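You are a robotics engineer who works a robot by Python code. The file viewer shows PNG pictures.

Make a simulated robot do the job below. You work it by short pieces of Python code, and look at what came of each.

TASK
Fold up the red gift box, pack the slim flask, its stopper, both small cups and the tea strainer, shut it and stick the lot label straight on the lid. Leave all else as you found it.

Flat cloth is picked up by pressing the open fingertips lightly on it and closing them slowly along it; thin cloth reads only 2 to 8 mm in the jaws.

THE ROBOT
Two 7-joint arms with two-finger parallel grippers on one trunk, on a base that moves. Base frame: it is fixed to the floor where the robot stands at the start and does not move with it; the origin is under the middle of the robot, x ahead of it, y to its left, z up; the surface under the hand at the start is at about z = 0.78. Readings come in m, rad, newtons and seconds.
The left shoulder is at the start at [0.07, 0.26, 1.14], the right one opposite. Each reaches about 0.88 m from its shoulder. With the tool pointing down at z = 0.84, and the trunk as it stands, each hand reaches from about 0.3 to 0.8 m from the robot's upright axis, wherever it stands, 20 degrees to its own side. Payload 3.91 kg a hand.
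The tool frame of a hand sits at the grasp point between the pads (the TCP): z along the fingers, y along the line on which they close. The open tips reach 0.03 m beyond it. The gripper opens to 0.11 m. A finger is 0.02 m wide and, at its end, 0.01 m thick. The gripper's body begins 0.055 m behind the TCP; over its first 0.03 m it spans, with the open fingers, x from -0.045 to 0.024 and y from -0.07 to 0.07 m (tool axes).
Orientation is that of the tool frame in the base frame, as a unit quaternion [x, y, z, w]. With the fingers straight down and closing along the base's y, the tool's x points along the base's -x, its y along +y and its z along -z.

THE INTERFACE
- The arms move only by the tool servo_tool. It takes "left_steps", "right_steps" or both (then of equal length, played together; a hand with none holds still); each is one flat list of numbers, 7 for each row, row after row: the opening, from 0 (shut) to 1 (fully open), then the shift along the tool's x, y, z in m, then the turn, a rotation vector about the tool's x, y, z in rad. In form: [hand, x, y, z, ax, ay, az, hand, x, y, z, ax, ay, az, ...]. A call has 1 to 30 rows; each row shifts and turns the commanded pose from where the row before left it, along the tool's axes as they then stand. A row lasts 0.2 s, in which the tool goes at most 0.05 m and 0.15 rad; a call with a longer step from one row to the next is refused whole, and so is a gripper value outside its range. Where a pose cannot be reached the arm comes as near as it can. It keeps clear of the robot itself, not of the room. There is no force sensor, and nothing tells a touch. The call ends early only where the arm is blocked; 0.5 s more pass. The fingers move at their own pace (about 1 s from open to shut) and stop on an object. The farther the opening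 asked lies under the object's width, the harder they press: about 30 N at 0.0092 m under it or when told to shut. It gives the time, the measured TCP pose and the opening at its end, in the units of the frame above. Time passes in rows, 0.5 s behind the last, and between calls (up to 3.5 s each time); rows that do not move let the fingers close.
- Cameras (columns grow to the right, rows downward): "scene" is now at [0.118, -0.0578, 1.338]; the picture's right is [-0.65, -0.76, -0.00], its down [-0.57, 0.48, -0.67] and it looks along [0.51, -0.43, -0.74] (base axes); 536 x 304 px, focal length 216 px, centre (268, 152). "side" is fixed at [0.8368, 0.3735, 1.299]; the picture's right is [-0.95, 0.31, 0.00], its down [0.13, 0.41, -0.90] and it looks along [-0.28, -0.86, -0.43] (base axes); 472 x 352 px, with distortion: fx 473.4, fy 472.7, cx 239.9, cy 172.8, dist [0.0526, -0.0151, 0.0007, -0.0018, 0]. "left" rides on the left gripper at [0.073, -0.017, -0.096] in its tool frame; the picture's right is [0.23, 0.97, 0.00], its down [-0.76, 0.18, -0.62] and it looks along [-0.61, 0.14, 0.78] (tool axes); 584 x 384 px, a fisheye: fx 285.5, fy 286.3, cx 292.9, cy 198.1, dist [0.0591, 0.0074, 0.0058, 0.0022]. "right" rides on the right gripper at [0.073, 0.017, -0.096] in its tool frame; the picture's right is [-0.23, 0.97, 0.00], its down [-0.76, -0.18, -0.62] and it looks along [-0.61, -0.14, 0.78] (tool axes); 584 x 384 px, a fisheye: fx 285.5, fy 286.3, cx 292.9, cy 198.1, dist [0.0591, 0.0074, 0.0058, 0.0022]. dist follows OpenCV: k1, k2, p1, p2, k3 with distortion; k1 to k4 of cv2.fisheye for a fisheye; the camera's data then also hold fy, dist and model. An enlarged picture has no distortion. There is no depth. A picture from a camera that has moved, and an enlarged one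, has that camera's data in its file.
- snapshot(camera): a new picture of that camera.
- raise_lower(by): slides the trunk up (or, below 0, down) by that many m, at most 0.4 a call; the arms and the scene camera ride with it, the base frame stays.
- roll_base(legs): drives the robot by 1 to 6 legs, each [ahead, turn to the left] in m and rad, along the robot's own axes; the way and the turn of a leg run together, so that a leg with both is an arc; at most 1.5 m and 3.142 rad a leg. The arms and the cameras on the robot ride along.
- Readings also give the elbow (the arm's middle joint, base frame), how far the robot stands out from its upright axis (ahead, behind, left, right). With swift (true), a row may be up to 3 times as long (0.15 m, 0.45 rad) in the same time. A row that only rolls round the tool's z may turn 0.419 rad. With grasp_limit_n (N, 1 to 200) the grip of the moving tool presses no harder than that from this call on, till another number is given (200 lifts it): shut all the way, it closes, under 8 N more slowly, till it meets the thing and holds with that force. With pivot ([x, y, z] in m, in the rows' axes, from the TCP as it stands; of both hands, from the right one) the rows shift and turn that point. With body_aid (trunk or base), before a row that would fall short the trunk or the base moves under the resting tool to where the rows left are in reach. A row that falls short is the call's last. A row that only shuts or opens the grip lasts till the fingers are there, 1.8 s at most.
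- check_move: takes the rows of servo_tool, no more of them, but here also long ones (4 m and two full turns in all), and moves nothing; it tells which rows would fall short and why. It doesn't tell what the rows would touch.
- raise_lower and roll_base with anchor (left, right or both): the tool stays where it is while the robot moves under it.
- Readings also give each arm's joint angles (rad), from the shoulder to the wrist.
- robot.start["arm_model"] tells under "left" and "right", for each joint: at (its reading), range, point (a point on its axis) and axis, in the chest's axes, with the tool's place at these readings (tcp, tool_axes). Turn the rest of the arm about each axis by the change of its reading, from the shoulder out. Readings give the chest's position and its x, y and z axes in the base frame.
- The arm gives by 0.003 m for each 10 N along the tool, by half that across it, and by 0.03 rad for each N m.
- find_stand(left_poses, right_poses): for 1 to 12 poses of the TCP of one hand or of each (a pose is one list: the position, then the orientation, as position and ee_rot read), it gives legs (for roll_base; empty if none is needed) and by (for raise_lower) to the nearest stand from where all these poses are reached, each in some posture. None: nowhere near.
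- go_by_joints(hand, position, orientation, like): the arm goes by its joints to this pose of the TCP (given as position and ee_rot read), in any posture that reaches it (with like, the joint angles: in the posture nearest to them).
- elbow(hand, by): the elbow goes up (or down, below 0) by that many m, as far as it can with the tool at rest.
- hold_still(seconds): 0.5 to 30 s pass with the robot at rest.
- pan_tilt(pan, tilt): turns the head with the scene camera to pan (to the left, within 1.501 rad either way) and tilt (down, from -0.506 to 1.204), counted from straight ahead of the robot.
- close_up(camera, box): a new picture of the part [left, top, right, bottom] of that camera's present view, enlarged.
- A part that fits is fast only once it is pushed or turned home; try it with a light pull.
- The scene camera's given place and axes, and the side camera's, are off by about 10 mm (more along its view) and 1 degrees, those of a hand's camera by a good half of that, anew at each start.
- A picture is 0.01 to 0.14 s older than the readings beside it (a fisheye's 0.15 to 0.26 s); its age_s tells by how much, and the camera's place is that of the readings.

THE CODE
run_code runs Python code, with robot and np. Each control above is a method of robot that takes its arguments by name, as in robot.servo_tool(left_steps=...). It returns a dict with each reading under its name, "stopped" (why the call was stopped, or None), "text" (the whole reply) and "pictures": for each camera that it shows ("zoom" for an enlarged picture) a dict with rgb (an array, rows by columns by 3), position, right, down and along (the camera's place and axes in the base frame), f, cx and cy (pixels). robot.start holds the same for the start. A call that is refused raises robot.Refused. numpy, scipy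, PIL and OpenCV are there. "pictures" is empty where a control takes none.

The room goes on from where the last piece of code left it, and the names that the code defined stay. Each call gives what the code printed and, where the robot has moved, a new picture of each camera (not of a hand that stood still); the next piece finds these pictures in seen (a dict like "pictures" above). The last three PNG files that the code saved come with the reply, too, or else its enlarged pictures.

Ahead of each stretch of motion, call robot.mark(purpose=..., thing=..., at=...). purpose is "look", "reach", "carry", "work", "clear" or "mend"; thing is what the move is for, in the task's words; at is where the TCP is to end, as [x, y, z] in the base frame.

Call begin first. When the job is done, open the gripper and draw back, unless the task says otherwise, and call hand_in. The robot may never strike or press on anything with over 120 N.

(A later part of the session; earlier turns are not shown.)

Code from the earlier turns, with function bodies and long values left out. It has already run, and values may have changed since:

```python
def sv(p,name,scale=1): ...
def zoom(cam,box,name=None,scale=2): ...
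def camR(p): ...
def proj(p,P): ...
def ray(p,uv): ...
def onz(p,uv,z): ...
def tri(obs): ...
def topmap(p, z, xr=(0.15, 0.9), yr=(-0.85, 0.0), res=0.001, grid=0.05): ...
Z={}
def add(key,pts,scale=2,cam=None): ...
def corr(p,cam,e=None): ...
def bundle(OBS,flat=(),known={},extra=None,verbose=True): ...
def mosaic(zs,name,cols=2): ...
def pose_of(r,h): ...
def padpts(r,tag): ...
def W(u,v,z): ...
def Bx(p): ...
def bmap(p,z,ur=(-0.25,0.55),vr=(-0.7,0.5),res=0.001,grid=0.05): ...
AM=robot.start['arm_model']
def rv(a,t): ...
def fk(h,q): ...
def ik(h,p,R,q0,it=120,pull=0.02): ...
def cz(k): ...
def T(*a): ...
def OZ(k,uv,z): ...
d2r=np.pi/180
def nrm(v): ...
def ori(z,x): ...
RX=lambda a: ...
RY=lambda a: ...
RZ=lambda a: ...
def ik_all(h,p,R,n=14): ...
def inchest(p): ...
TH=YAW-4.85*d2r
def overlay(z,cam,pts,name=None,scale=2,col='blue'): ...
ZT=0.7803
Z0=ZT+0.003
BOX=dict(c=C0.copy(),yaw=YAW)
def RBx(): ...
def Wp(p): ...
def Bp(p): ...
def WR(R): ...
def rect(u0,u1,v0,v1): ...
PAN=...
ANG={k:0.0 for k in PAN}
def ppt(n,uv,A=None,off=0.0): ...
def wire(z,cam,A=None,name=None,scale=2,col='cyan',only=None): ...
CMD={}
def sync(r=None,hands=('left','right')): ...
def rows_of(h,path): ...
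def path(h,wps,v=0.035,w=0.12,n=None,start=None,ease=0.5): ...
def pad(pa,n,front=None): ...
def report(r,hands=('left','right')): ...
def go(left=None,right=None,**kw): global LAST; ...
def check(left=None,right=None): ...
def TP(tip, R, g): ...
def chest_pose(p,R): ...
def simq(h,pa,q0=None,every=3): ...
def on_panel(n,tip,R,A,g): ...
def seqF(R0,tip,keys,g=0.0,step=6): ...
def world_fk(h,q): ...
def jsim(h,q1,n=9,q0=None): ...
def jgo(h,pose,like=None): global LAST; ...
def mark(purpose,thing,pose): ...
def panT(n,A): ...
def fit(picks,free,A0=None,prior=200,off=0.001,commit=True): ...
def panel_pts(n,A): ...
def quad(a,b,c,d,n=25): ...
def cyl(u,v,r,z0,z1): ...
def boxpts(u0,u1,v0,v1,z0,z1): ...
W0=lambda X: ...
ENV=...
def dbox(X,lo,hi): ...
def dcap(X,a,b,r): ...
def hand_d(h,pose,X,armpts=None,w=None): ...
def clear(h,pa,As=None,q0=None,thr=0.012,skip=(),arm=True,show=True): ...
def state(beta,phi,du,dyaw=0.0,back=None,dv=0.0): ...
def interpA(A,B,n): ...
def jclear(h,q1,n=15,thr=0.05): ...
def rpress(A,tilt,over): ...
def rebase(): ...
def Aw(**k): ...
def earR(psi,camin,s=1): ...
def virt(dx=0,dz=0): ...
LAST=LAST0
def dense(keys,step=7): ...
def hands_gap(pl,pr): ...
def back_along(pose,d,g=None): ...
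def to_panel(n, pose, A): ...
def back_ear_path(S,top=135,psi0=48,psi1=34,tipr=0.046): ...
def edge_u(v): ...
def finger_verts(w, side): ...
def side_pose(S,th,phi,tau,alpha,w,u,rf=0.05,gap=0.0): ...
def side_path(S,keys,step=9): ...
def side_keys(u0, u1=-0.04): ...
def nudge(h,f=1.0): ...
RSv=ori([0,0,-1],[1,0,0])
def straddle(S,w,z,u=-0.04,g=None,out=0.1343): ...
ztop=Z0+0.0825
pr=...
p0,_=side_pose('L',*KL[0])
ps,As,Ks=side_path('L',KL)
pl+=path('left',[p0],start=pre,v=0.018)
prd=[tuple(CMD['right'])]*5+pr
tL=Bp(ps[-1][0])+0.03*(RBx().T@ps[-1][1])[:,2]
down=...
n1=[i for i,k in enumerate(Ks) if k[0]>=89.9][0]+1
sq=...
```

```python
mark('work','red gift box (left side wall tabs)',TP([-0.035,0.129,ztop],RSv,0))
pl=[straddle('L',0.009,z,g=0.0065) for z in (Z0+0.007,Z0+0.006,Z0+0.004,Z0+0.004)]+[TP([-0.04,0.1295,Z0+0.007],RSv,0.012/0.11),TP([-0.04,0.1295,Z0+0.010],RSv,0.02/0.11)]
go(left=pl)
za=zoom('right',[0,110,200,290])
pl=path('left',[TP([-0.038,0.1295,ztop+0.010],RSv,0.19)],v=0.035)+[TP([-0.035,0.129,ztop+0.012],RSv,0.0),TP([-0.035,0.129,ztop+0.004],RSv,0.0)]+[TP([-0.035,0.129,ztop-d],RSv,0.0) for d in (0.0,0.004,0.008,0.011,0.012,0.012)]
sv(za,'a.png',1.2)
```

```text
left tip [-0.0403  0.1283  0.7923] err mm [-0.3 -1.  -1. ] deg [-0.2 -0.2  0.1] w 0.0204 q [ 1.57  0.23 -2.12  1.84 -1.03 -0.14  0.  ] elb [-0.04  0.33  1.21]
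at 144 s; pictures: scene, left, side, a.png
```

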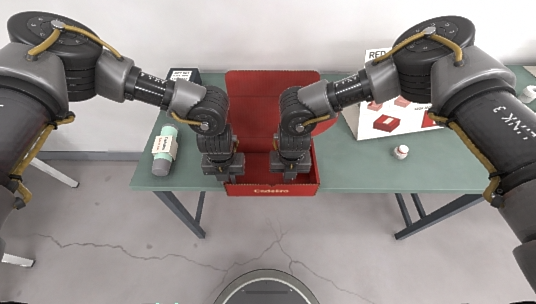

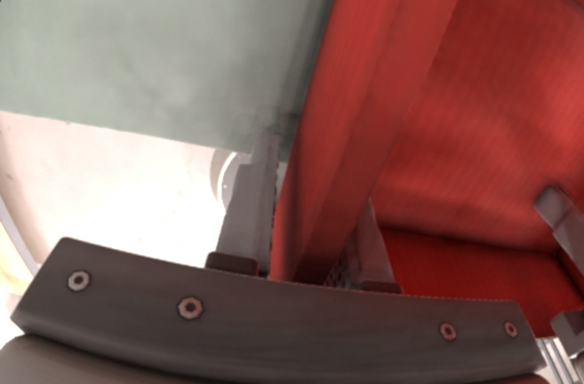

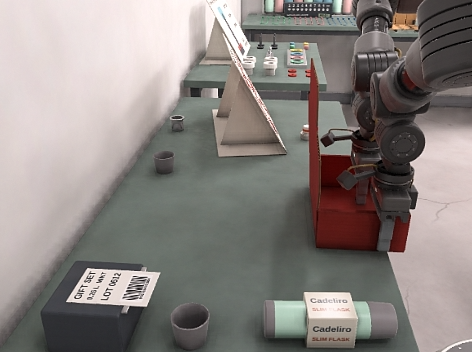

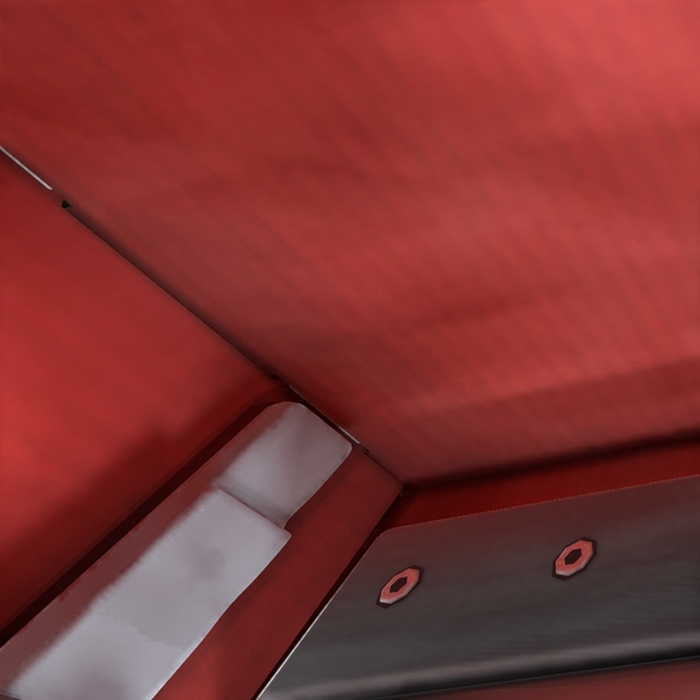

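```python
go(left=pl)
za=zoom('right',[0,110,200,290])
mark('clear','red gift box (left side wall)',TP([-0.03,0.13,ztop+0.02],RSv,0))
go(left=[TP([-0.035,0.129,ztop-0.002],RSv,0.0),TP([-0.035,0.131,ztop+0.016],RSv,0.0)])
ANG.update(outL=90,topL=90,inL=90,eFL=90,eBL=90,eFR=90,eBR=90)
zb=zoom('right',[0,110,200,290]); zd=zoom('right',[350,80,500,230]); mosaic([za,zb],'a.png'); sv(zd,'b.png',1)
```

```text
left tip [-0.0354  0.1287  0.8644] err mm [-0.4 -0.2 10.6] deg [-0.2 -0.   0.1] w 0.0 q [ 1.71  0.26 -2.05  1.93 -1.1  -0.02  0.07] elb [-0.05  0.34  1.26]
left tip [-0.0355  0.1306  0.8811] err mm [-0.5 -0.2 -0.7] deg [-0.2  0.1 -0.1] w 0.0 q [ 1.75  0.27 -2.03  1.96 -1.12  0.01  0.08] elb [-0.05  0.35  1.28]
tile 584 584
at 148 s; pictures: scene, left, side, a.png, b.png
```

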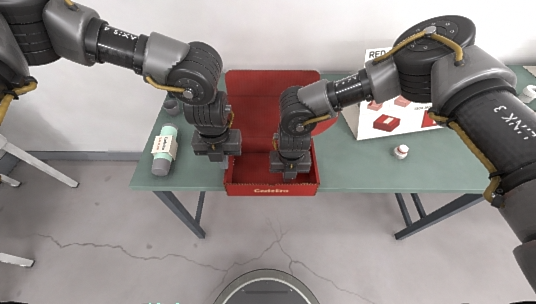

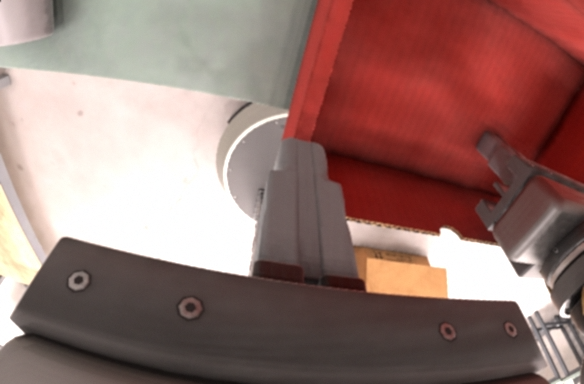

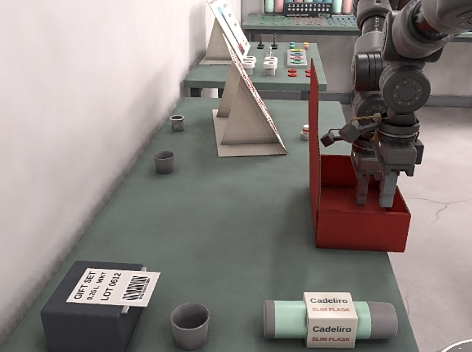

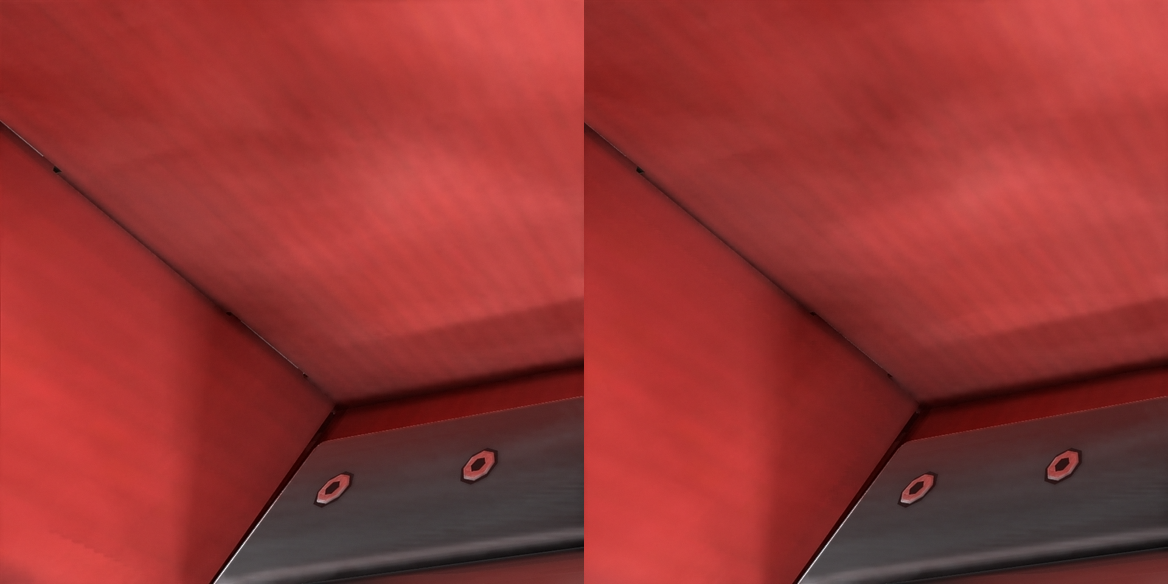

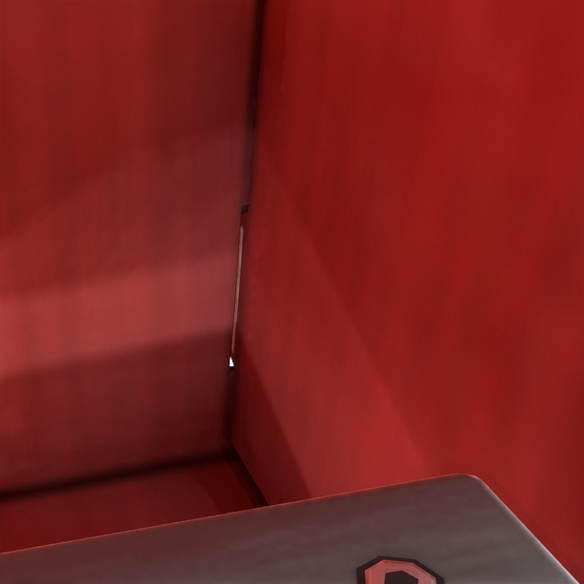

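```python
TC=BOX['c'].copy(); TYAW=TH; RT=rv([0,0,1],TYAW)      # table frame: origin under the box as it stands now
def Tp(p): return (np.asarray(p)-TC)@RT
def Wt(p): return TC+RT@np.asarray(p,float)
print('box yaw in table frame',(BOX['yaw']-TYAW)/d2r,'robot',Tp([*LAST['robot x, y, heading'][:2],0]),(LAST['robot x, y, heading'][2]-TYAW)/d2r)
def TT(*a):
    X,res=tri([(cz(k),uv) for k,uv in a]); return X
def size(k,X,px): q=cz(k); return px*((X-q['position'])@q['along'])/q['f']
def sil(k,X,uv1,uv2):
    q=cz(k); d1,d2=ray(q,[uv1,uv2]); return 2*np.linalg.norm(X-q['position'])*np.sin(np.arccos(d1@d2)/2)
cupL=TT(('sc_o1',(219,221)),('si_o1',(397,257))); cupR=TT(('sc_o3',(107,153)),('si_o3',(183,233))); strn=TT(('sc_o3',(438,81)),('si_o3',(244,58))); stop=TT(('sc_o4',(288,134)),('si_o4',(229,128)))
print('cupL',Tp(cupL),sil('si_o1',cupL,(349,257),(445,257)),'foot',sil('si_o1',cupL-[0,0,0.043],(359,318),(434,318)))
print('cupR',Tp(cupR),sil('si_o3',cupR,(132,233),(235,233)),'foot',sil('si_o3',cupR-[0,0,0.043],(143,307),(229,307)))
print('strainer',Tp(strn),sil('si_o3',strn,(210,59),(279,59)),'body',sil('si_o3',strn-[0,0,0.03],(217,100),(276,100)))
print('stopper',Tp(stop),sil('si_o4',stop,(201,131),(257,131)),'ring',sil('si_o4',stop,(196,148),(260,148)),'foot',sil('si_o4',stop-[0,0,0.03],(184,190),(268,190)))
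sl=[TT(('sc_o2',(202,95)),('si_o2',(168,247))),TT(('sc_o2',(282,74)),('si_o2',(159,173))),TT(('sc_o2',(214,170)),('si_o2',(317,247))),TT(('sc_o2',(299,147)),('si_o2',(294,173)))]
print('sleeve',[Tp(x) for x in sl])
zf_=0.808
for k,uv in (('si_o2',(42,252)),('si_o2',(433,254)),('l_2b',(1110/2,612/2)),('l_2b',(765/2,1070/2))): print(k,Tp(onz(cz(k),uv,zf_)[0]))
fc=np.mean(sl,0); print('flask dia',sil('si_o2',fc-[0,0,0.028],(110,197),(110,307)))
print('wall',Tp(onz(cz('sc_2a'),(300/2,9/2),ZT)[0]),Tp(onz(cz('sc_2a'),(900/2,13/2),ZT)[0]))
for nm,p in (('cardBL',(0.0223,-0.3286,0.786)),('cardTR',(0.2145,-0.7274,1.0464)),('cardBR',(0.0714,-0.7605,0.781)),('plateL',(0.2115,-0.3096,0.782)),('plateR',(0.2557,-0.7309,0.782))): print(nm,Tp(W(*p)))
Z['sc_5']=zoom('scene',[330,25,510,165],'a.png'); Z['si_5']=zoom('side',[150,20,330,175],'b.png')
print('cardTL',Tp(TT(('sc_card',(184,62)),('sc_2a',(978/2,0)))))
```

```text
box yaw in table frame 0.6114363437556231 robot [-0.4868  0.0068  0.    ] 0.2400524084362217
cupL [0.2754 0.3868 0.8258] 0.05473853558710039 foot 0.04387857341899686
cupR [ 0.4532 -0.1806  0.8255] 0.05548747981333555 foot 0.047042556951944134
strainer [ 0.4858 -0.4842  0.821 ] 0.04590255816308201 body 0.03959292841343643
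stopper [ 0.0802 -0.45    0.8208] 0.027539906095333314 ring 0.031493652877433956 foot 0.04168779764113088
sleeve [array([0.109 , 0.3874, 0.836 ]), array([0.1121, 0.333 , 0.8353]), array([0.04  , 0.3806, 0.8374]), array([0.044 , 0.3264, 0.8357])]
si_o2 [0.1697 0.365  0.808 ]
si_o2 [-0.0244  0.347   0.808 ]
l_2b [-0.0165  0.3545  0.808 ]
l_2b [0.168  0.3632 0.808 ]
flask dia 0.05296785070260466
wall [0.5382 0.2401 0.7803] [ 0.5434 -0.3655  0.7803]
cardBL [ 0.1413 -0.3186  0.786 ]
cardTR [ 0.3666 -0.6997  1.0464]
cardBR [ 0.2268 -0.7448  0.781 ]
plateL [ 0.3283 -0.2837  0.782 ]
plateR [ 0.4079 -0.6997  0.782 ]
cardTL [ 0.2049 -0.2468  1.0554]
at 148 s; pictures: a.png, b.png
```

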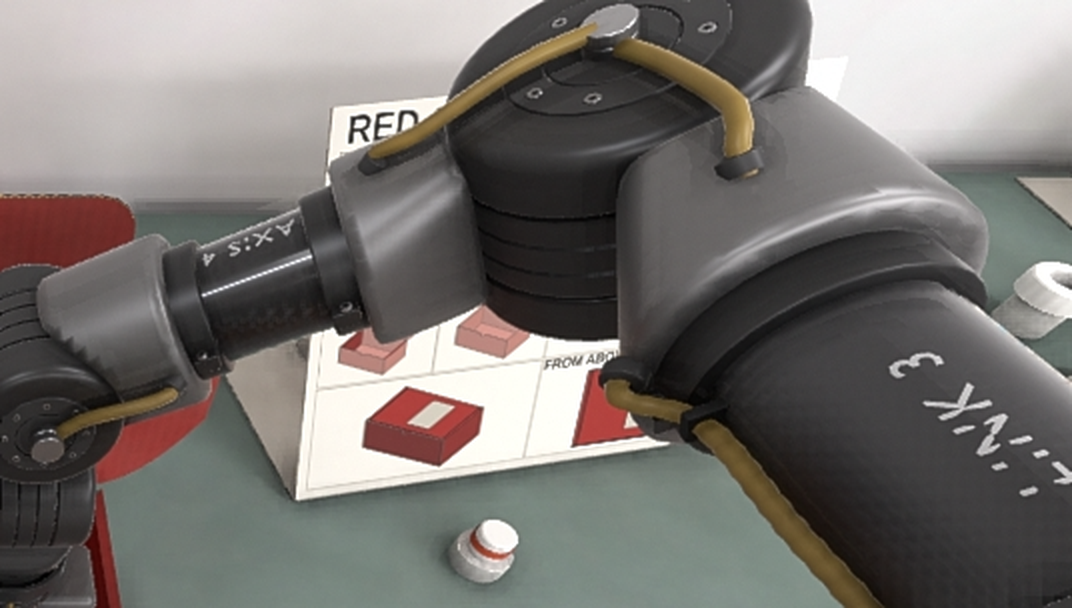

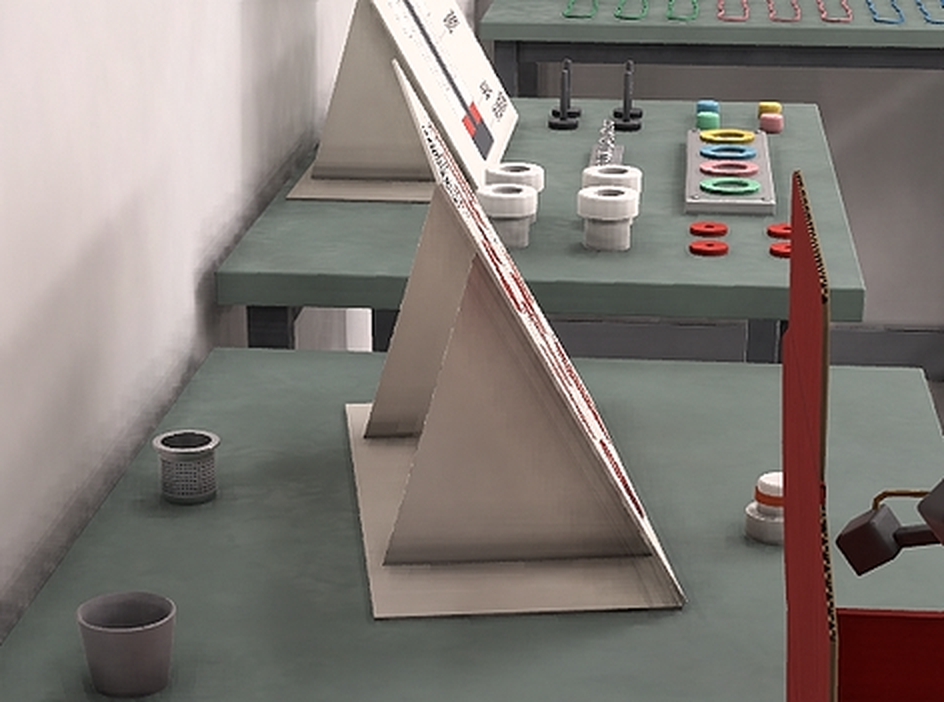

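```python
for uv in ((331,107),(848,57)): print(Tp(onz(cz('sc_5'),(np.array(uv)+.5)/2-.5,1.0464)[0]))
from scipy.optimize import differential_evolution
names=['stopper','cupL','cupR','strainer']; rad={'stopper':0.021,'cupL':0.0275,'cupR':0.0275,'strainer':0.023}; grip={'stopper':0.0158,'cupL':0.0275,'cupR':0.0275,'strainer':0.023}
top={'stopper':0.016,'cupL':0.0275,'cupR':0.0275,'strainer':0.023}
FU=-0.024
def layout_gap(x,detail=False):
    pos={n:x[3*i:3*i+2] for i,n in enumerate(names)}; yaw_={n:x[3*i+2] for i,n in enumerate(names)}; g={}
    for i,n in enumerate(names):
        p=pos[n]; a=yaw_[n]*d2r; cdir=np.array([-np.sin(a),np.cos(a)]); xd=np.array([np.cos(a),np.sin(a)])
        g[n,'wing']=0.121-abs(p[1])-rad[n]-0.006; g[n,'back']=0.082-p[0]-rad[n]; g[n,'flask']=p[0]-rad[n]-(FU+0.0273)
        F=np.array([p+s*(grip[n]+0.003+t)*cdir+xx*xd for s in (1,-1) for t in (0,0.005,0.010) for xx in (-0.015,-0.005,0.005,0.012)])
        F2=np.array([p+s*(grip[n]+0.003+0.0145)*cdir+xx*xd for s in (1,-1) for xx in (-0.028,0.003)])
        Fa=np.r_[F,F2]
        g[n,'fwall']=min((0.125-np.abs(Fa[:,1])).min(),(0.082-Fa[:,0]).min()); g[n,'fflask']=(F[:,0]-(FU+0.0273)).min()
        for m in names[:i]:
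            g[n,m]=np.linalg.norm(p-pos[m])-rad[n]-rad[m]; g[n,'f'+m]=(np.linalg.norm(F-pos[m],axis=1)-top[m]).min()
    if detail: return g
    v=np.array(list(g.values())); return -(v.min()-0.0*v.std())
for bounds in ([(0.02,0.06),(-0.05,0.05),(-45,45),(0.03,0.055),(0.05,0.09),(-50,10),(0.03,0.055),(-0.09,-0.05),(-10,50),(0.025,0.06),(-0.05,0.05),(-10,50)],
               [(0.02,0.06),(-0.1,0.1),(-45,45),(0.03,0.055),(-0.09,0.09),(-50,30),(0.03,0.055),(-0.09,0.09),(-20,50),(0.025,0.06),(-0.1,0.1),(-20,50)]):
    s=differential_evolution(layout_gap,bounds,seed=1,maxiter=250,popsize=10,tol=1e-4,polish=False); print(round(-s.fun*1000,1),s.x.reshape(4,3).round(3).tolist())
```

```text
[ 0.2863 -0.286   1.0464]
[ 0.3653 -0.6982  1.0464]
3.8 [[0.057, 0.024, -3.35], [0.035, 0.071, -11.903], [0.035, -0.076, -9.498], [0.044, -0.022, 47.105]]
4.1 [[0.028, 0.031, 4.48], [0.05, -0.017, -18.92], [0.049, 0.079, 26.664], [0.032, -0.081, -16.14]]
at 148 s; pictures: none, as the robot has not moved
```

```python
FU=-0.031
def lg2(x):
    g=layout_gap(x,True); v=np.array([val+(0.003 if k[1]=='wing' else 0.0005 if k[1][0]=='f' and k[1]!='flask' else 0.001) for k,val in g.items()]); return -(v.min()+0.05*np.sort(v)[:8].mean())
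for bounds in ([(0.015,0.06),(-0.05,0.05),(-45,45),(0.025,0.055),(0.05,0.09),(-50,10),(0.025,0.055),(-0.09,-0.05),(-15,50),(0.02,0.06),(-0.05,0.05),(-15,50)],
               [(0.015,0.06),(-0.1,-0.06),(-45,45),(0.025,0.055),(0.05,0.09),(-50,30),(0.025,0.055),(-0.05,0.05),(-20,50),(0.02,0.06),(-0.06,0.05),(-20,50)],
               [(0.015,0.06),(-0.05,0.05),(-45,45),(0.025,0.055),(0.05,0.09),(-50,30),(0.025,0.055),(-0.06,0.05),(-20,50),(0.02,0.06),(-0.1,-0.05),(-30,50)]):
    s=differential_evolution(lg2,bounds,seed=1,maxiter=250,popsize=10,tol=1e-4,polish=False); print(round(-s.fun*1000,1),s.x.reshape(4,3).round(3).tolist())
```

```text
6.9 [[0.023, -0.027, -6.766], [0.049, 0.074, -0.007], [0.049, -0.075, -14.99], [0.042, 0.018, 46.796]]
6.3 [[0.022, -0.086, -0.035], [0.048, 0.078, 26.396], [0.04, 0.018, 40.894], [0.054, -0.049, 11.737]]
7.4 [[0.023, -0.038, 10.018], [0.048, 0.076, 23.247], [0.04, 0.014, 39.693], [0.053, -0.079, -17.82]]
at 148 s; pictures: none, as the robot has not moved
```

```python
print(ANG); print(BOX); print(list(PAN.keys())); print(list(ENV.keys()))
print({k:v for k,v in LAST.items() if k not in ('pictures','text')})
for c in ['scene','side']:
    r=robot.snapshot(camera=c); 
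    from PIL import Image
    im=Image.fromarray(r['pictures'][c]['rgb']); im=im.resize((im.width*2,im.height*2),Image.LANCZOS); im.save(f'/tmp/s_{c}.png')
```

```text
{'base': 0.0, 'front': 91, 'back': 88, 'lid': np.float64(-2.380817349591453), 'tuck': 0, 'eFL': 90, 'eBL': 90, 'outL': 90, 'topL': 90, 'inL': 90, 'wL': 0.0, 'eFR': 90, 'eBR': 90, 'outR': 90, 'topR': 90, 'inR': 90, 'wR': 0.0, 'dz': 0.0, 'du': 0.0, 'dyaw': 0.0, 'dv': 0.0, 'roll': 0.0}
{'c': array([ 0.3397, -0.4017,  0.    ]), 'yaw': np.float64(-0.3875181275396628)}
['base', 'front', 'back', 'lid', 'tuck', 'eFL', 'eBL', 'outL', 'topL', 'inL', 'wL', 'eFR', 'eBR', 'outR', 'topR', 'inR', 'wR']
['card', 'flask', 'cupL', 'cupR', 'stopper', 'disp', 'table', 'wall']
{'stopped': None, 'time_s': 147.7, 'left_position': [0.3563, -0.2672, 0.9111], 'left_ee_rot': [0.981, -0.193, -0.001, 0.002], 'left_width': 0.0, 'left_joint angles': [1.751, 0.269, -2.032, 1.958, -1.121, 0.012, 0.084], 'left_elbow': [0.4257, -0.0641, 1.2759], 'right_position': [0.295, -0.4393, 0.8131], 'right_ee_rot': [0.981, -0.193, -0.001, 0.001], 'right_width': 0.0001, 'right_joint angles': [1.566, 0.061, -2.142, 1.67, -1.004, -0.058, 0.019], 'right_elbow': [0.2079, -0.6172, 1.2085], "left joints allow a turn about the tool's z of": [3.142, -2.967], 'trunk travel left (down, up)': [-0.736, 0.204], 'robot x, y, heading': [-0.1064, -0.2066, -0.394], 'stands out': [0.563, 0.284, 0.403, 0.333], 'chest position': [-0.1104, -0.2052, 1.2267], 'chest axes': [[0.924, -0.3824, 0.0011], [0.3824, 0.924, 0.0001], [-0.0011, 0.0003, 1.0]], 'head pan, tilt': [0.0, 0.949]}
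at 148 s; pictures: s_scene.png, s_side.png
```

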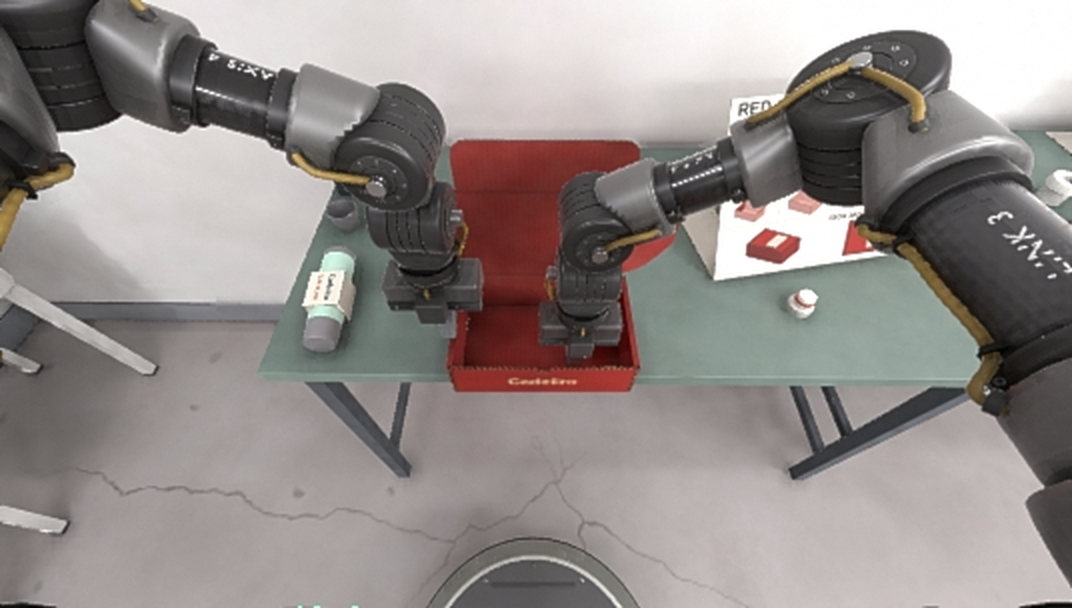

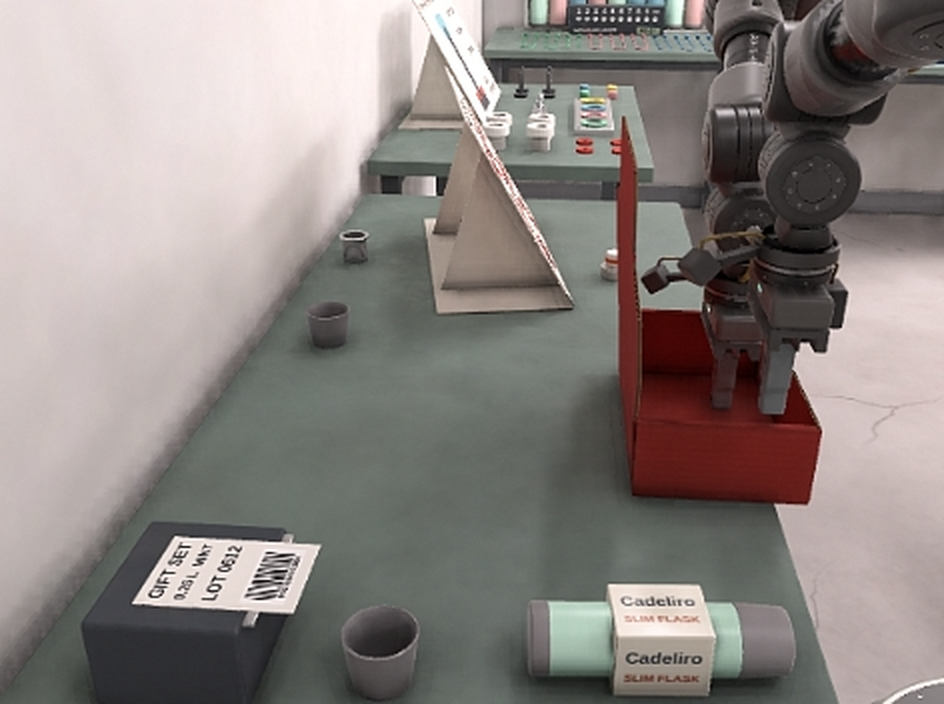

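```python
def TT(tip,R,g):  # fingertip pose in table frame
    return (Wt(np.asarray(tip,float)-0.03*R[:,2]),RT@R,g)
FLc=np.array([0.0755,0.357]); FLy=5.6
SL=0.063
pr0=CMD['right']
pR=path('right',[(pr0[0]+RBx()@np.array([SL,0,0]),pr0[1],0)],v=0.012)
Rf=RZ(FLy)@RSv
pL=path('left',[TT([-0.03,0.19,0.905],RSv,0.15),TT([0.02,0.31,0.91],RZ(3)@RSv,0.55),TT([FLc[0],FLc[1],0.885],Rf,0.7)],v=0.04)
print(len(pR),len(pL))
n=max(len(pR),len(pL))
As=[Aw(du=1000*SL*min(1,(i+1)/len(pR))) for i in range(n)]
clear('left',pL,As,thr=0.03); hands_gap(pL,pR)
check(left=pL,right=pR)
```

```text
7 9
left 9 rows; ik err 0.0 finger-topL 26@0; finger-outL 26@0; finger-inL 28@0
   qmin [ 1.76  0.32 -2.13  1.51 -1.16  0.02 -0.62] qmax [ 1.84  0.67 -2.03  2.01 -1.13  0.18  0.06]
gap between hands 84 mm
every row is in reach
at 148 s; pictures: scene, side
```

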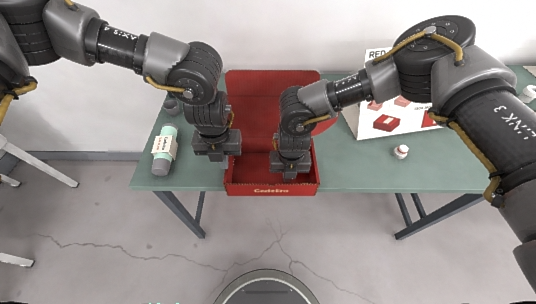

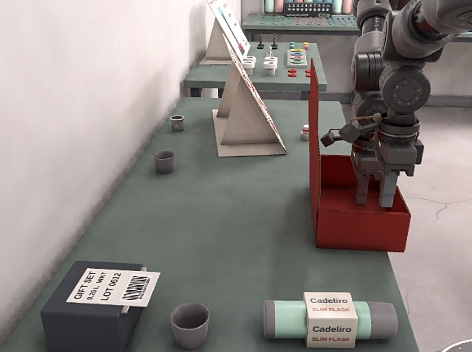

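```python
mark('work','red gift box',pR[-1])
r=go(left=pL,right=pR)
ANG['du']=63.0
zs=zoom('side',[230,30,430,270]); wire(zs,'side',name='/tmp/a.png')
zc=zoom('scene',[190,50,350,200]); wire(zc,'scene',name='/tmp/b.png')
zl=robot.snapshot(camera='left')['pictures']['left']; sv(zl,'/tmp/c.png',2)
```

```text
left tip [0.0807 0.3546 0.8845] err mm [ 1.2 -1.5 -0.5] deg [-0.3 -0.4  0.1] w 0.0771 q [ 1.8   0.63 -2.2   1.53 -1.08  0.2  -0.59] elb [-0.1   0.47  1.28]
right tip [ 0.0346 -0.0508  0.7826] err mm [-2.3  1.2  4.3] deg [-0.   0.2  0.1] w 0.0001 q [ 1.56  0.03 -2.16  1.41 -0.99  0.09 -0.16] elb [-0.04 -0.23  1.21]
at 151 s; pictures: scene, right, left, side, a.png, b.png, c.png
```

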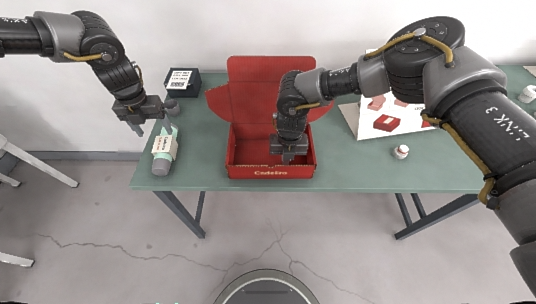

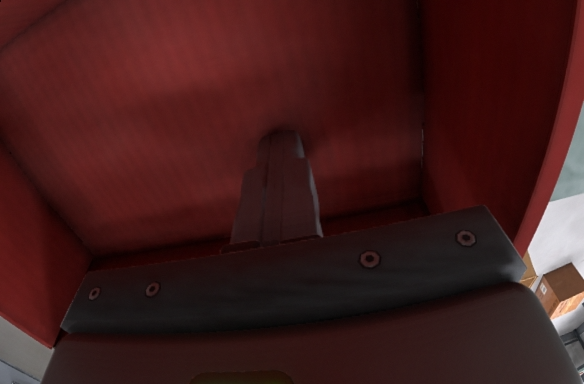

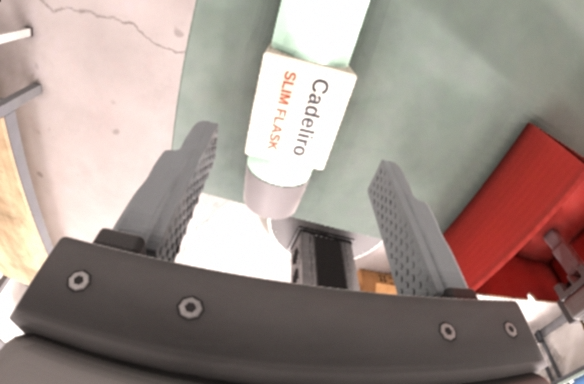

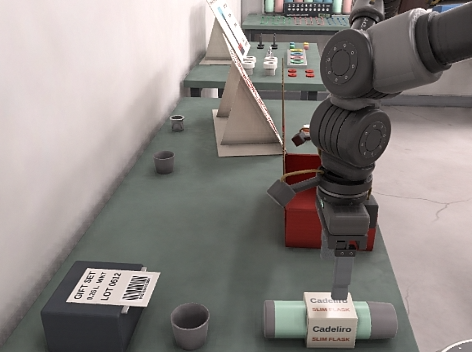

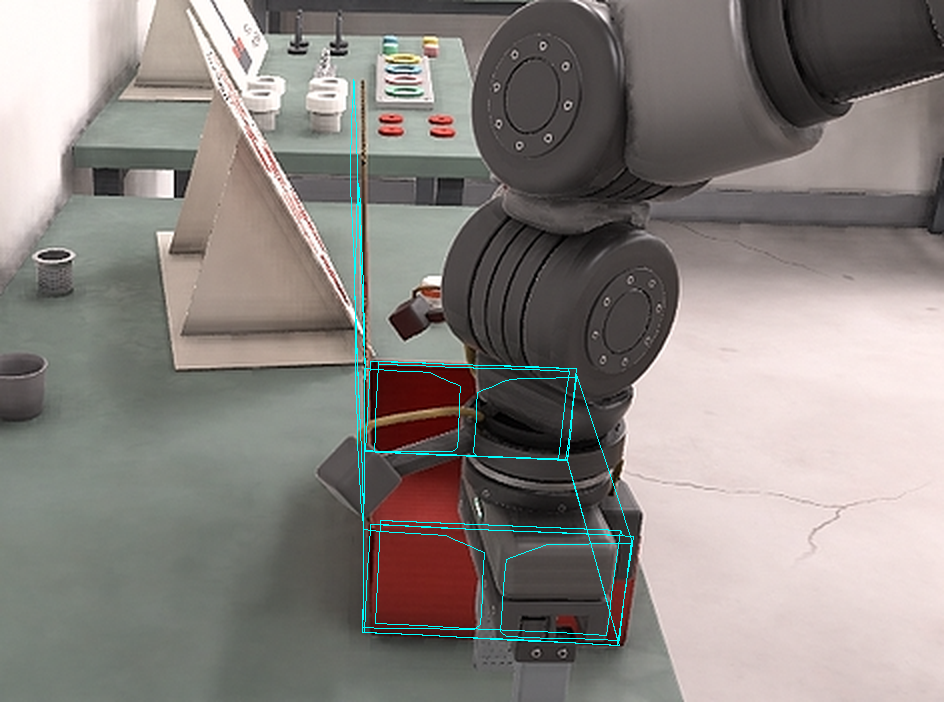

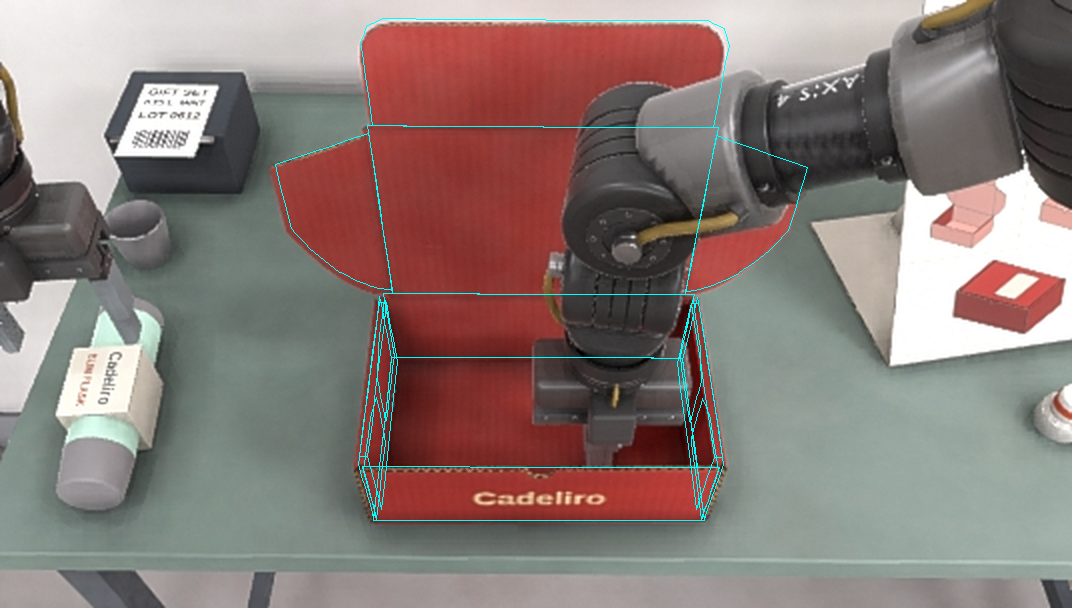

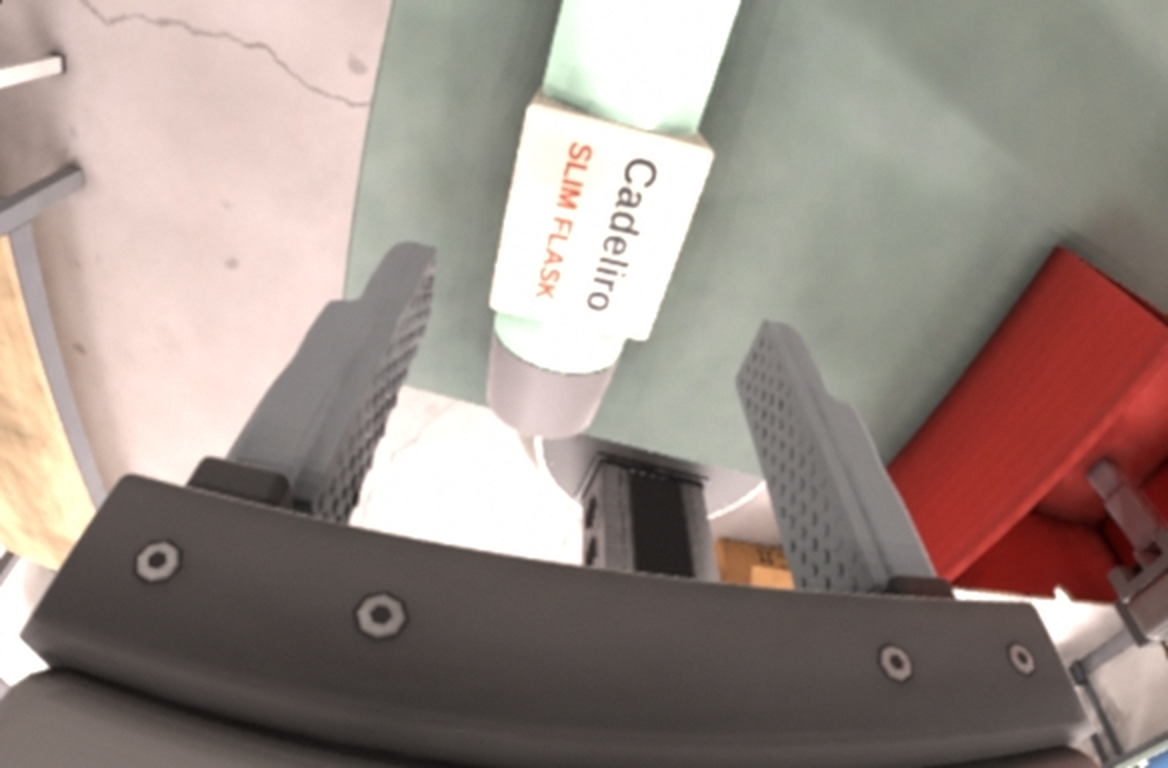

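```python
X=onz(corr(zl,'left'),(np.array([[527,106],[714,152],[646,339],[490,306]])+0.5)/2-0.5,0.836)
Xt=np.array([Tp(x) for x in X]); print(Xt.round(4),Xt.mean(0).round(4)); print(np.array([Tp(x) for x in sl]).round(4))
d=(Xt[0]-Xt[3])+(Xt[1]-Xt[2]); print('yaw',np.degrees(np.arctan2(d[1],d[0])))
print('BL corner',Bp(onz(corr(zl,'left'),[[1060/2,248/2]],ZT)[0]))
fit([(zc,'scene',2,{'lL':(365,127),'wL1':(271,166),'hL':(390,294),'fL':(357,469),'fR':(722,470),'notch':(540,469)})],['du','dv','dyaw','lid'],commit=False)
zc2=zoom('scene',[215,150,325,190],'/tmp/a.png'); wire(zc2,'scene',name='/tmp/b.png',only=['front','outL','outR','topL','topR'])
```

```text
[[0.1081 0.3878 0.836 ]
 [0.1138 0.3329 0.836 ]
 [0.0468 0.3271 0.836 ]
 [0.0418 0.3812 0.836 ]] [0.0776 0.3573 0.836 ]
[[0.109  0.3874 0.836 ]
 [0.1121 0.333  0.8353]
 [0.04   0.3806 0.8374]
 [0.044  0.3264 0.8357]]
yaw 5.33319376683291
BL corner [0.1414 0.1312 0.7803]
rms 0.82 du 60.4±1.0, dv 1.8±0.8, dyaw -0.0±0.4, lid -3.3±0.9
at 151 s; pictures: a.png, b.png
```

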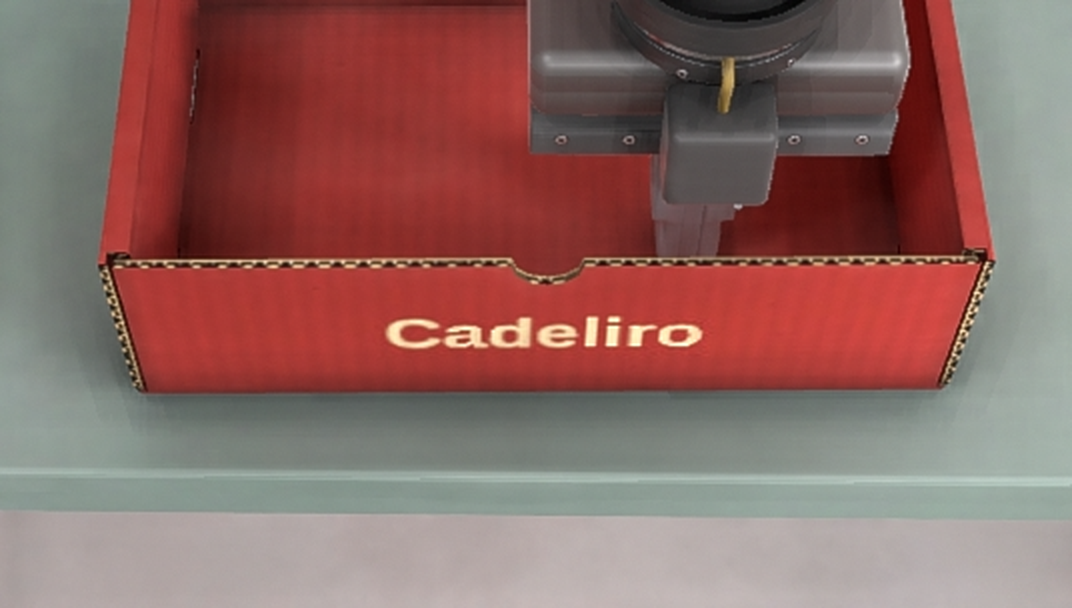

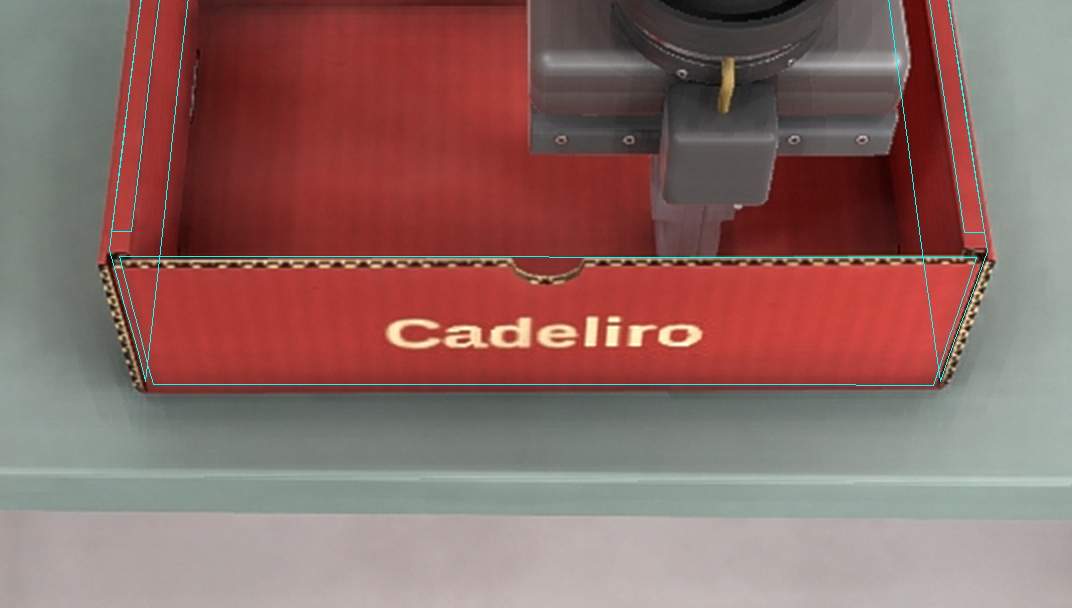

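```python
fit([(zc,'scene',2,{'lL':(365,127),'wL1':(271,166),'hL':(390,294)}),(zc2,'scene',2,{'fL':(113,263),'fR':(981,261),'notch':(547,262)})],['du','dv','dyaw','lid'])
rebase(); print(Tp(BOX['c']),(BOX['yaw']-TYAW)/d2r)
z1=zoom('scene',[381,138,423,166],'/tmp/a.png',1)
z2=zoom('scene',[345,85,445,145],'/tmp/b.png',2)
z3=zoom('side',[140,100,210,180],'/tmp/c.png',2)
```

```text
rms 0.99 du 60.3±0.4, dv 1.1±0.5, dyaw 0.3±0.2, lid -3.7±0.8
[0.0602 0.0018 0.    ] 0.9051395698106712
at 151 s; pictures: a.png, b.png, c.png
```

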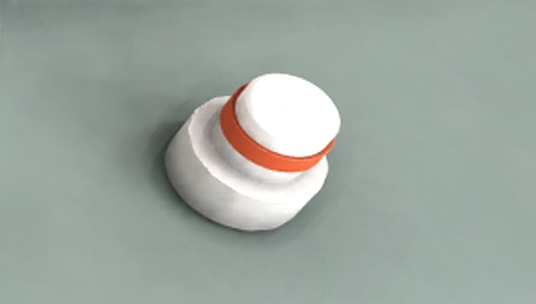

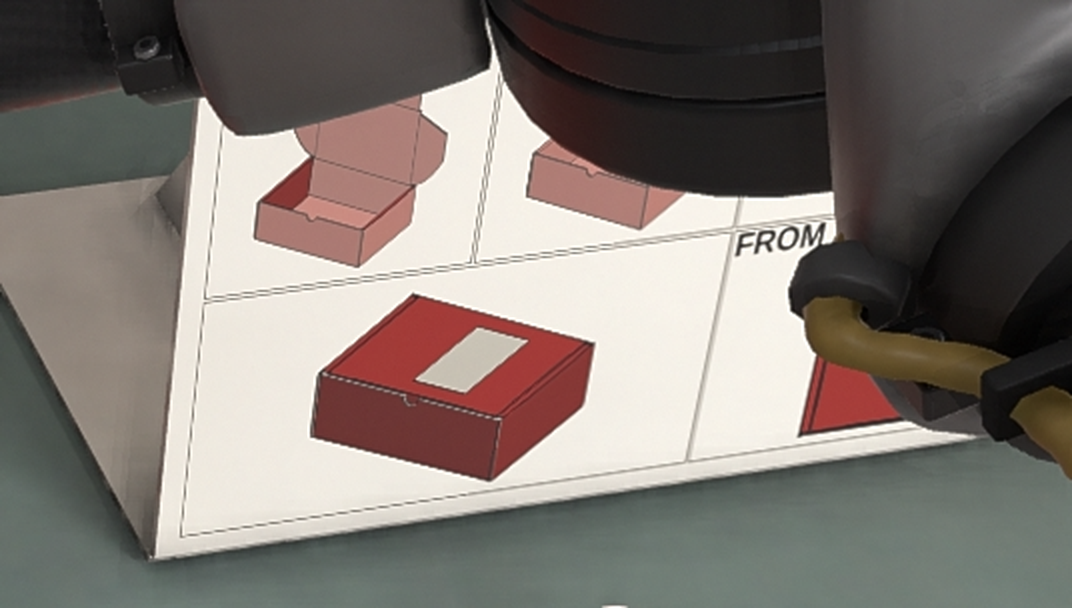

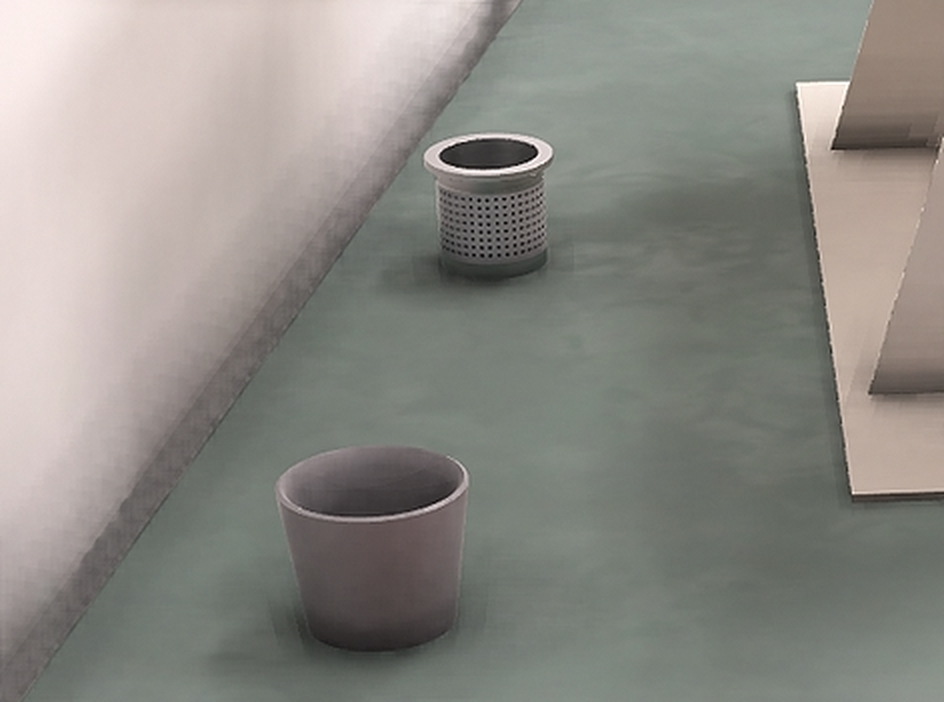

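```python
def cyl(c,prof,n=28):  # c world xy, prof list of (r,z)
    P=[]
    for (r0,z0),(r1,z1) in zip(prof,prof[1:]):
        m=max(2,int(np.hypot(r1-r0,z1-z0)/0.004)+1)
        for s in np.linspace(0,1,m):
            a=np.linspace(0,2*np.pi,n,endpoint=False); r=r0+(r1-r0)*s
            P.append(np.c_[c[0]+r*np.cos(a),c[1]+r*np.sin(a),np.full(n,z0+(z1-z0)*s)])
    return np.vstack(P)
PROF={'cup':[(0.0225,0),(0.0275,0.0452)],'stopper':[(0.021,0),(0.021,0.02),(0.0138,0.02),(0.0138,0.027),(0.0158,0.028),(0.0158,0.034),(0.0138,0.035),(0.0138,0.0407),(0.003,0.0407)],'strainer':[(0.0198,0),(0.0198,0.038),(0.023,0.038),(0.023,0.0407)]}
def item(kind,cw,z0): return cyl(cw,[(r,z+z0) for r,z in PROF[kind]],40)
def flask_cloud(u,v):
    P=[]
    for y in np.linspace(-0.095,0.095,40):
        for a in np.linspace(0,2*np.pi,36,endpoint=False):
            if abs(y)<=0.0345:
                k=0.02725/max(abs(np.cos(a)),abs(np.sin(a)))
            else: k=0.0265
            P.append(Wp([u+k*np.cos(a),v+y,Z0+0.02725+k*np.sin(a)]))
    return np.array(P)
def Rn(pitch,yaw): return RZ(yaw)@ori([np.sin(pitch*d2r),0,-np.cos(pitch*d2r)],[-1,0,0])   # camera near
def Rfar(pitch,yaw): return RZ(yaw)@ori([np.sin(pitch*d2r),0,-np.cos(pitch*d2r)],[1,0,0])
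FU=-0.033
ENV0=dict(ENV)
def test(h,kind,u,v,yaw,pitch,tipz,others,w,Rf=Rn,zc=None):
    R=Rf(pitch,yaw); zc=tipz+0.01 if zc is None else zc
    # finger axis passes through the item's axis at height zc
    tip=np.array([u,v,Z0+zc])+R[:,2]*(zc-tipz)/np.cos(pitch*d2r)
    pose=TP(tip,R,w/0.11); res={}
    for d in (0,0.02,0.04,0.06,0.08):
        ps=(pose[0]+[0,0,d],pose[1],pose[2])
        for n,X in [(n,panel_pts(n,ANG)) for n in PAN if n!='base']+list(others.items()):
            for part,dd in hand_d(h,ps,X).items():
                m=dd.min()-(0.0015 if n in PAN else 0)
                if m<0.012 and m<res.get((part,n),9): res[(part,n)]=m
    return pose,'; '.join('%s-%s %.0f'%(k[0],k[1],v*1000) for k,v in sorted(res.items(),key=lambda t:t[1]))
LAY={'A':[('stopper',0.023,-0.027,-7),('cup',0.049,0.074,0),('cup',0.049,-0.075,-15),('strainer',0.042,0.018,47)],
     'C':[('stopper',0.023,-0.038,10),('cup',0.048,0.076,23),('cup',0.040,0.014,40),('strainer',0.053,-0.079,-18)]}
Wd={'cup':0.060,'stopper':0.0365,'strainer':0.051}
for L in LAY:
  for pitch in (15,20):
    oth={'flask':flask_cloud(FU,0)}
    for i,((k,u,v,y),h) in enumerate(zip(LAY[L],['right','left','right','right'])):
        pose,s=test(h,k,u,v,y,pitch,0.024 if k=='stopper' else 0.026,oth,Wd[k],zc=0.031 if k=='stopper' else 0.04)
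        q=None
        if i<2:
            q0=np.array(LAST[h+'_joint angles']); q0[6]=2.6
            q,e,er,_=ik(h,*chest_pose(pose[0],pose[1]),q0); q=(q.round(2),round(e,3),round(er,3))
        print(L,pitch,k,s,q)
        oth[k+str(i)]=item(k,Wp([u,v,0]),Z0)
print(AM['left']['range'])
```

```text
A 15 stopper  (array([ 1.44,  0.03, -1.85,  1.35, -1.23, -0.32,  3.  ]), np.float64(0.0), np.float64(0.0))
A 15 cup finger-inL 6; finger-topL 7; finger-eBL 10 (array([ 1.34,  0.13, -1.64,  1.28, -1.3 , -0.43,  2.69]), np.float64(0.0), np.float64(0.0))
A 15 cup finger-inR 5; finger-topR 6; body-lid 7; finger-eBR 9; finger-back 11; finger-stopper0 11; finger-outR 11 None
A 15 strainer body-lid 1; finger-cup1 6; finger-back 6; finger-lid 8; finger-flask 10 None
A 20 stopper  (array([ 1.3 ,  0.06, -1.62,  1.37, -1.39, -0.6 ,  2.95]), np.float64(0.0), np.float64(0.0))
A 20 cup finger-inL 6; finger-topL 7; finger-eBL 10 (array([ 1.29,  0.15, -1.58,  1.35, -1.31, -0.57,  2.7 ]), np.float64(0.0), np.float64(0.0))
A 20 cup finger-inR 6; finger-topR 6; finger-eBR 9; finger-back 9; finger-stopper0 12; finger-outR 12 None
A 20 strainer body-lid 3; finger-back 5; finger-cup1 5; finger-lid 8; finger-flask 8 None
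C 15 stopper finger-flask 7 (array([ 1.36,  0.14, -1.69,  1.4 , -1.25, -0.41,  2.61]), np.float64(0.0), np.float64(0.0))
C 15 cup body-lid 4; finger-inL 6; finger-topL 6; finger-back 7; finger-eBL 9; finger-lid 9; finger-outL 11 (array([ 1.27,  0.05, -1.48,  1.12, -1.47, -0.56,  3.  ]), np.float64(0.004), np.float64(0.007))
C 15 cup finger-cup1 6; body-lid 6; finger-back 7; finger-lid 10; finger-flask 10 None
C 15 strainer body-lid 2; finger-back 6; finger-inR 6; finger-topR 6; finger-lid 9; finger-eBR 9; finger-outR 12 None
C 20 stopper finger-flask 5 (array([ 1.31,  0.17, -1.64,  1.48, -1.25, -0.55,  2.62]), np.float64(0.0), np.float64(0.0))
C 20 cup finger-back 6; finger-inL 6; finger-topL 7; finger-lid 8; finger-eBL 9; body-lid 11; finger-outL 12 (array([ 1.23,  0.05, -1.45,  1.14, -1.47, -0.68,  3.  ]), np.float64(0.01), np.float64(0.018))
C 20 cup finger-cup1 6; finger-back 7; finger-flask 8; finger-lid 9; body-lid 10 None
C 20 strainer finger-back 5; finger-inR 6; finger-topR 7; finger-lid 8; body-lid 8; finger-eBR 10 None
[[-1.15192, 2.96706], [-0.40143, 2.56563], [-2.56563, 2.56563], [0.03491, 2.51327], [-1.46608, 1.46608], [-2.00713, 2.00713], [-3.00197, 3.00197]]
at 151 s; pictures: none, as the robot has not moved
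```

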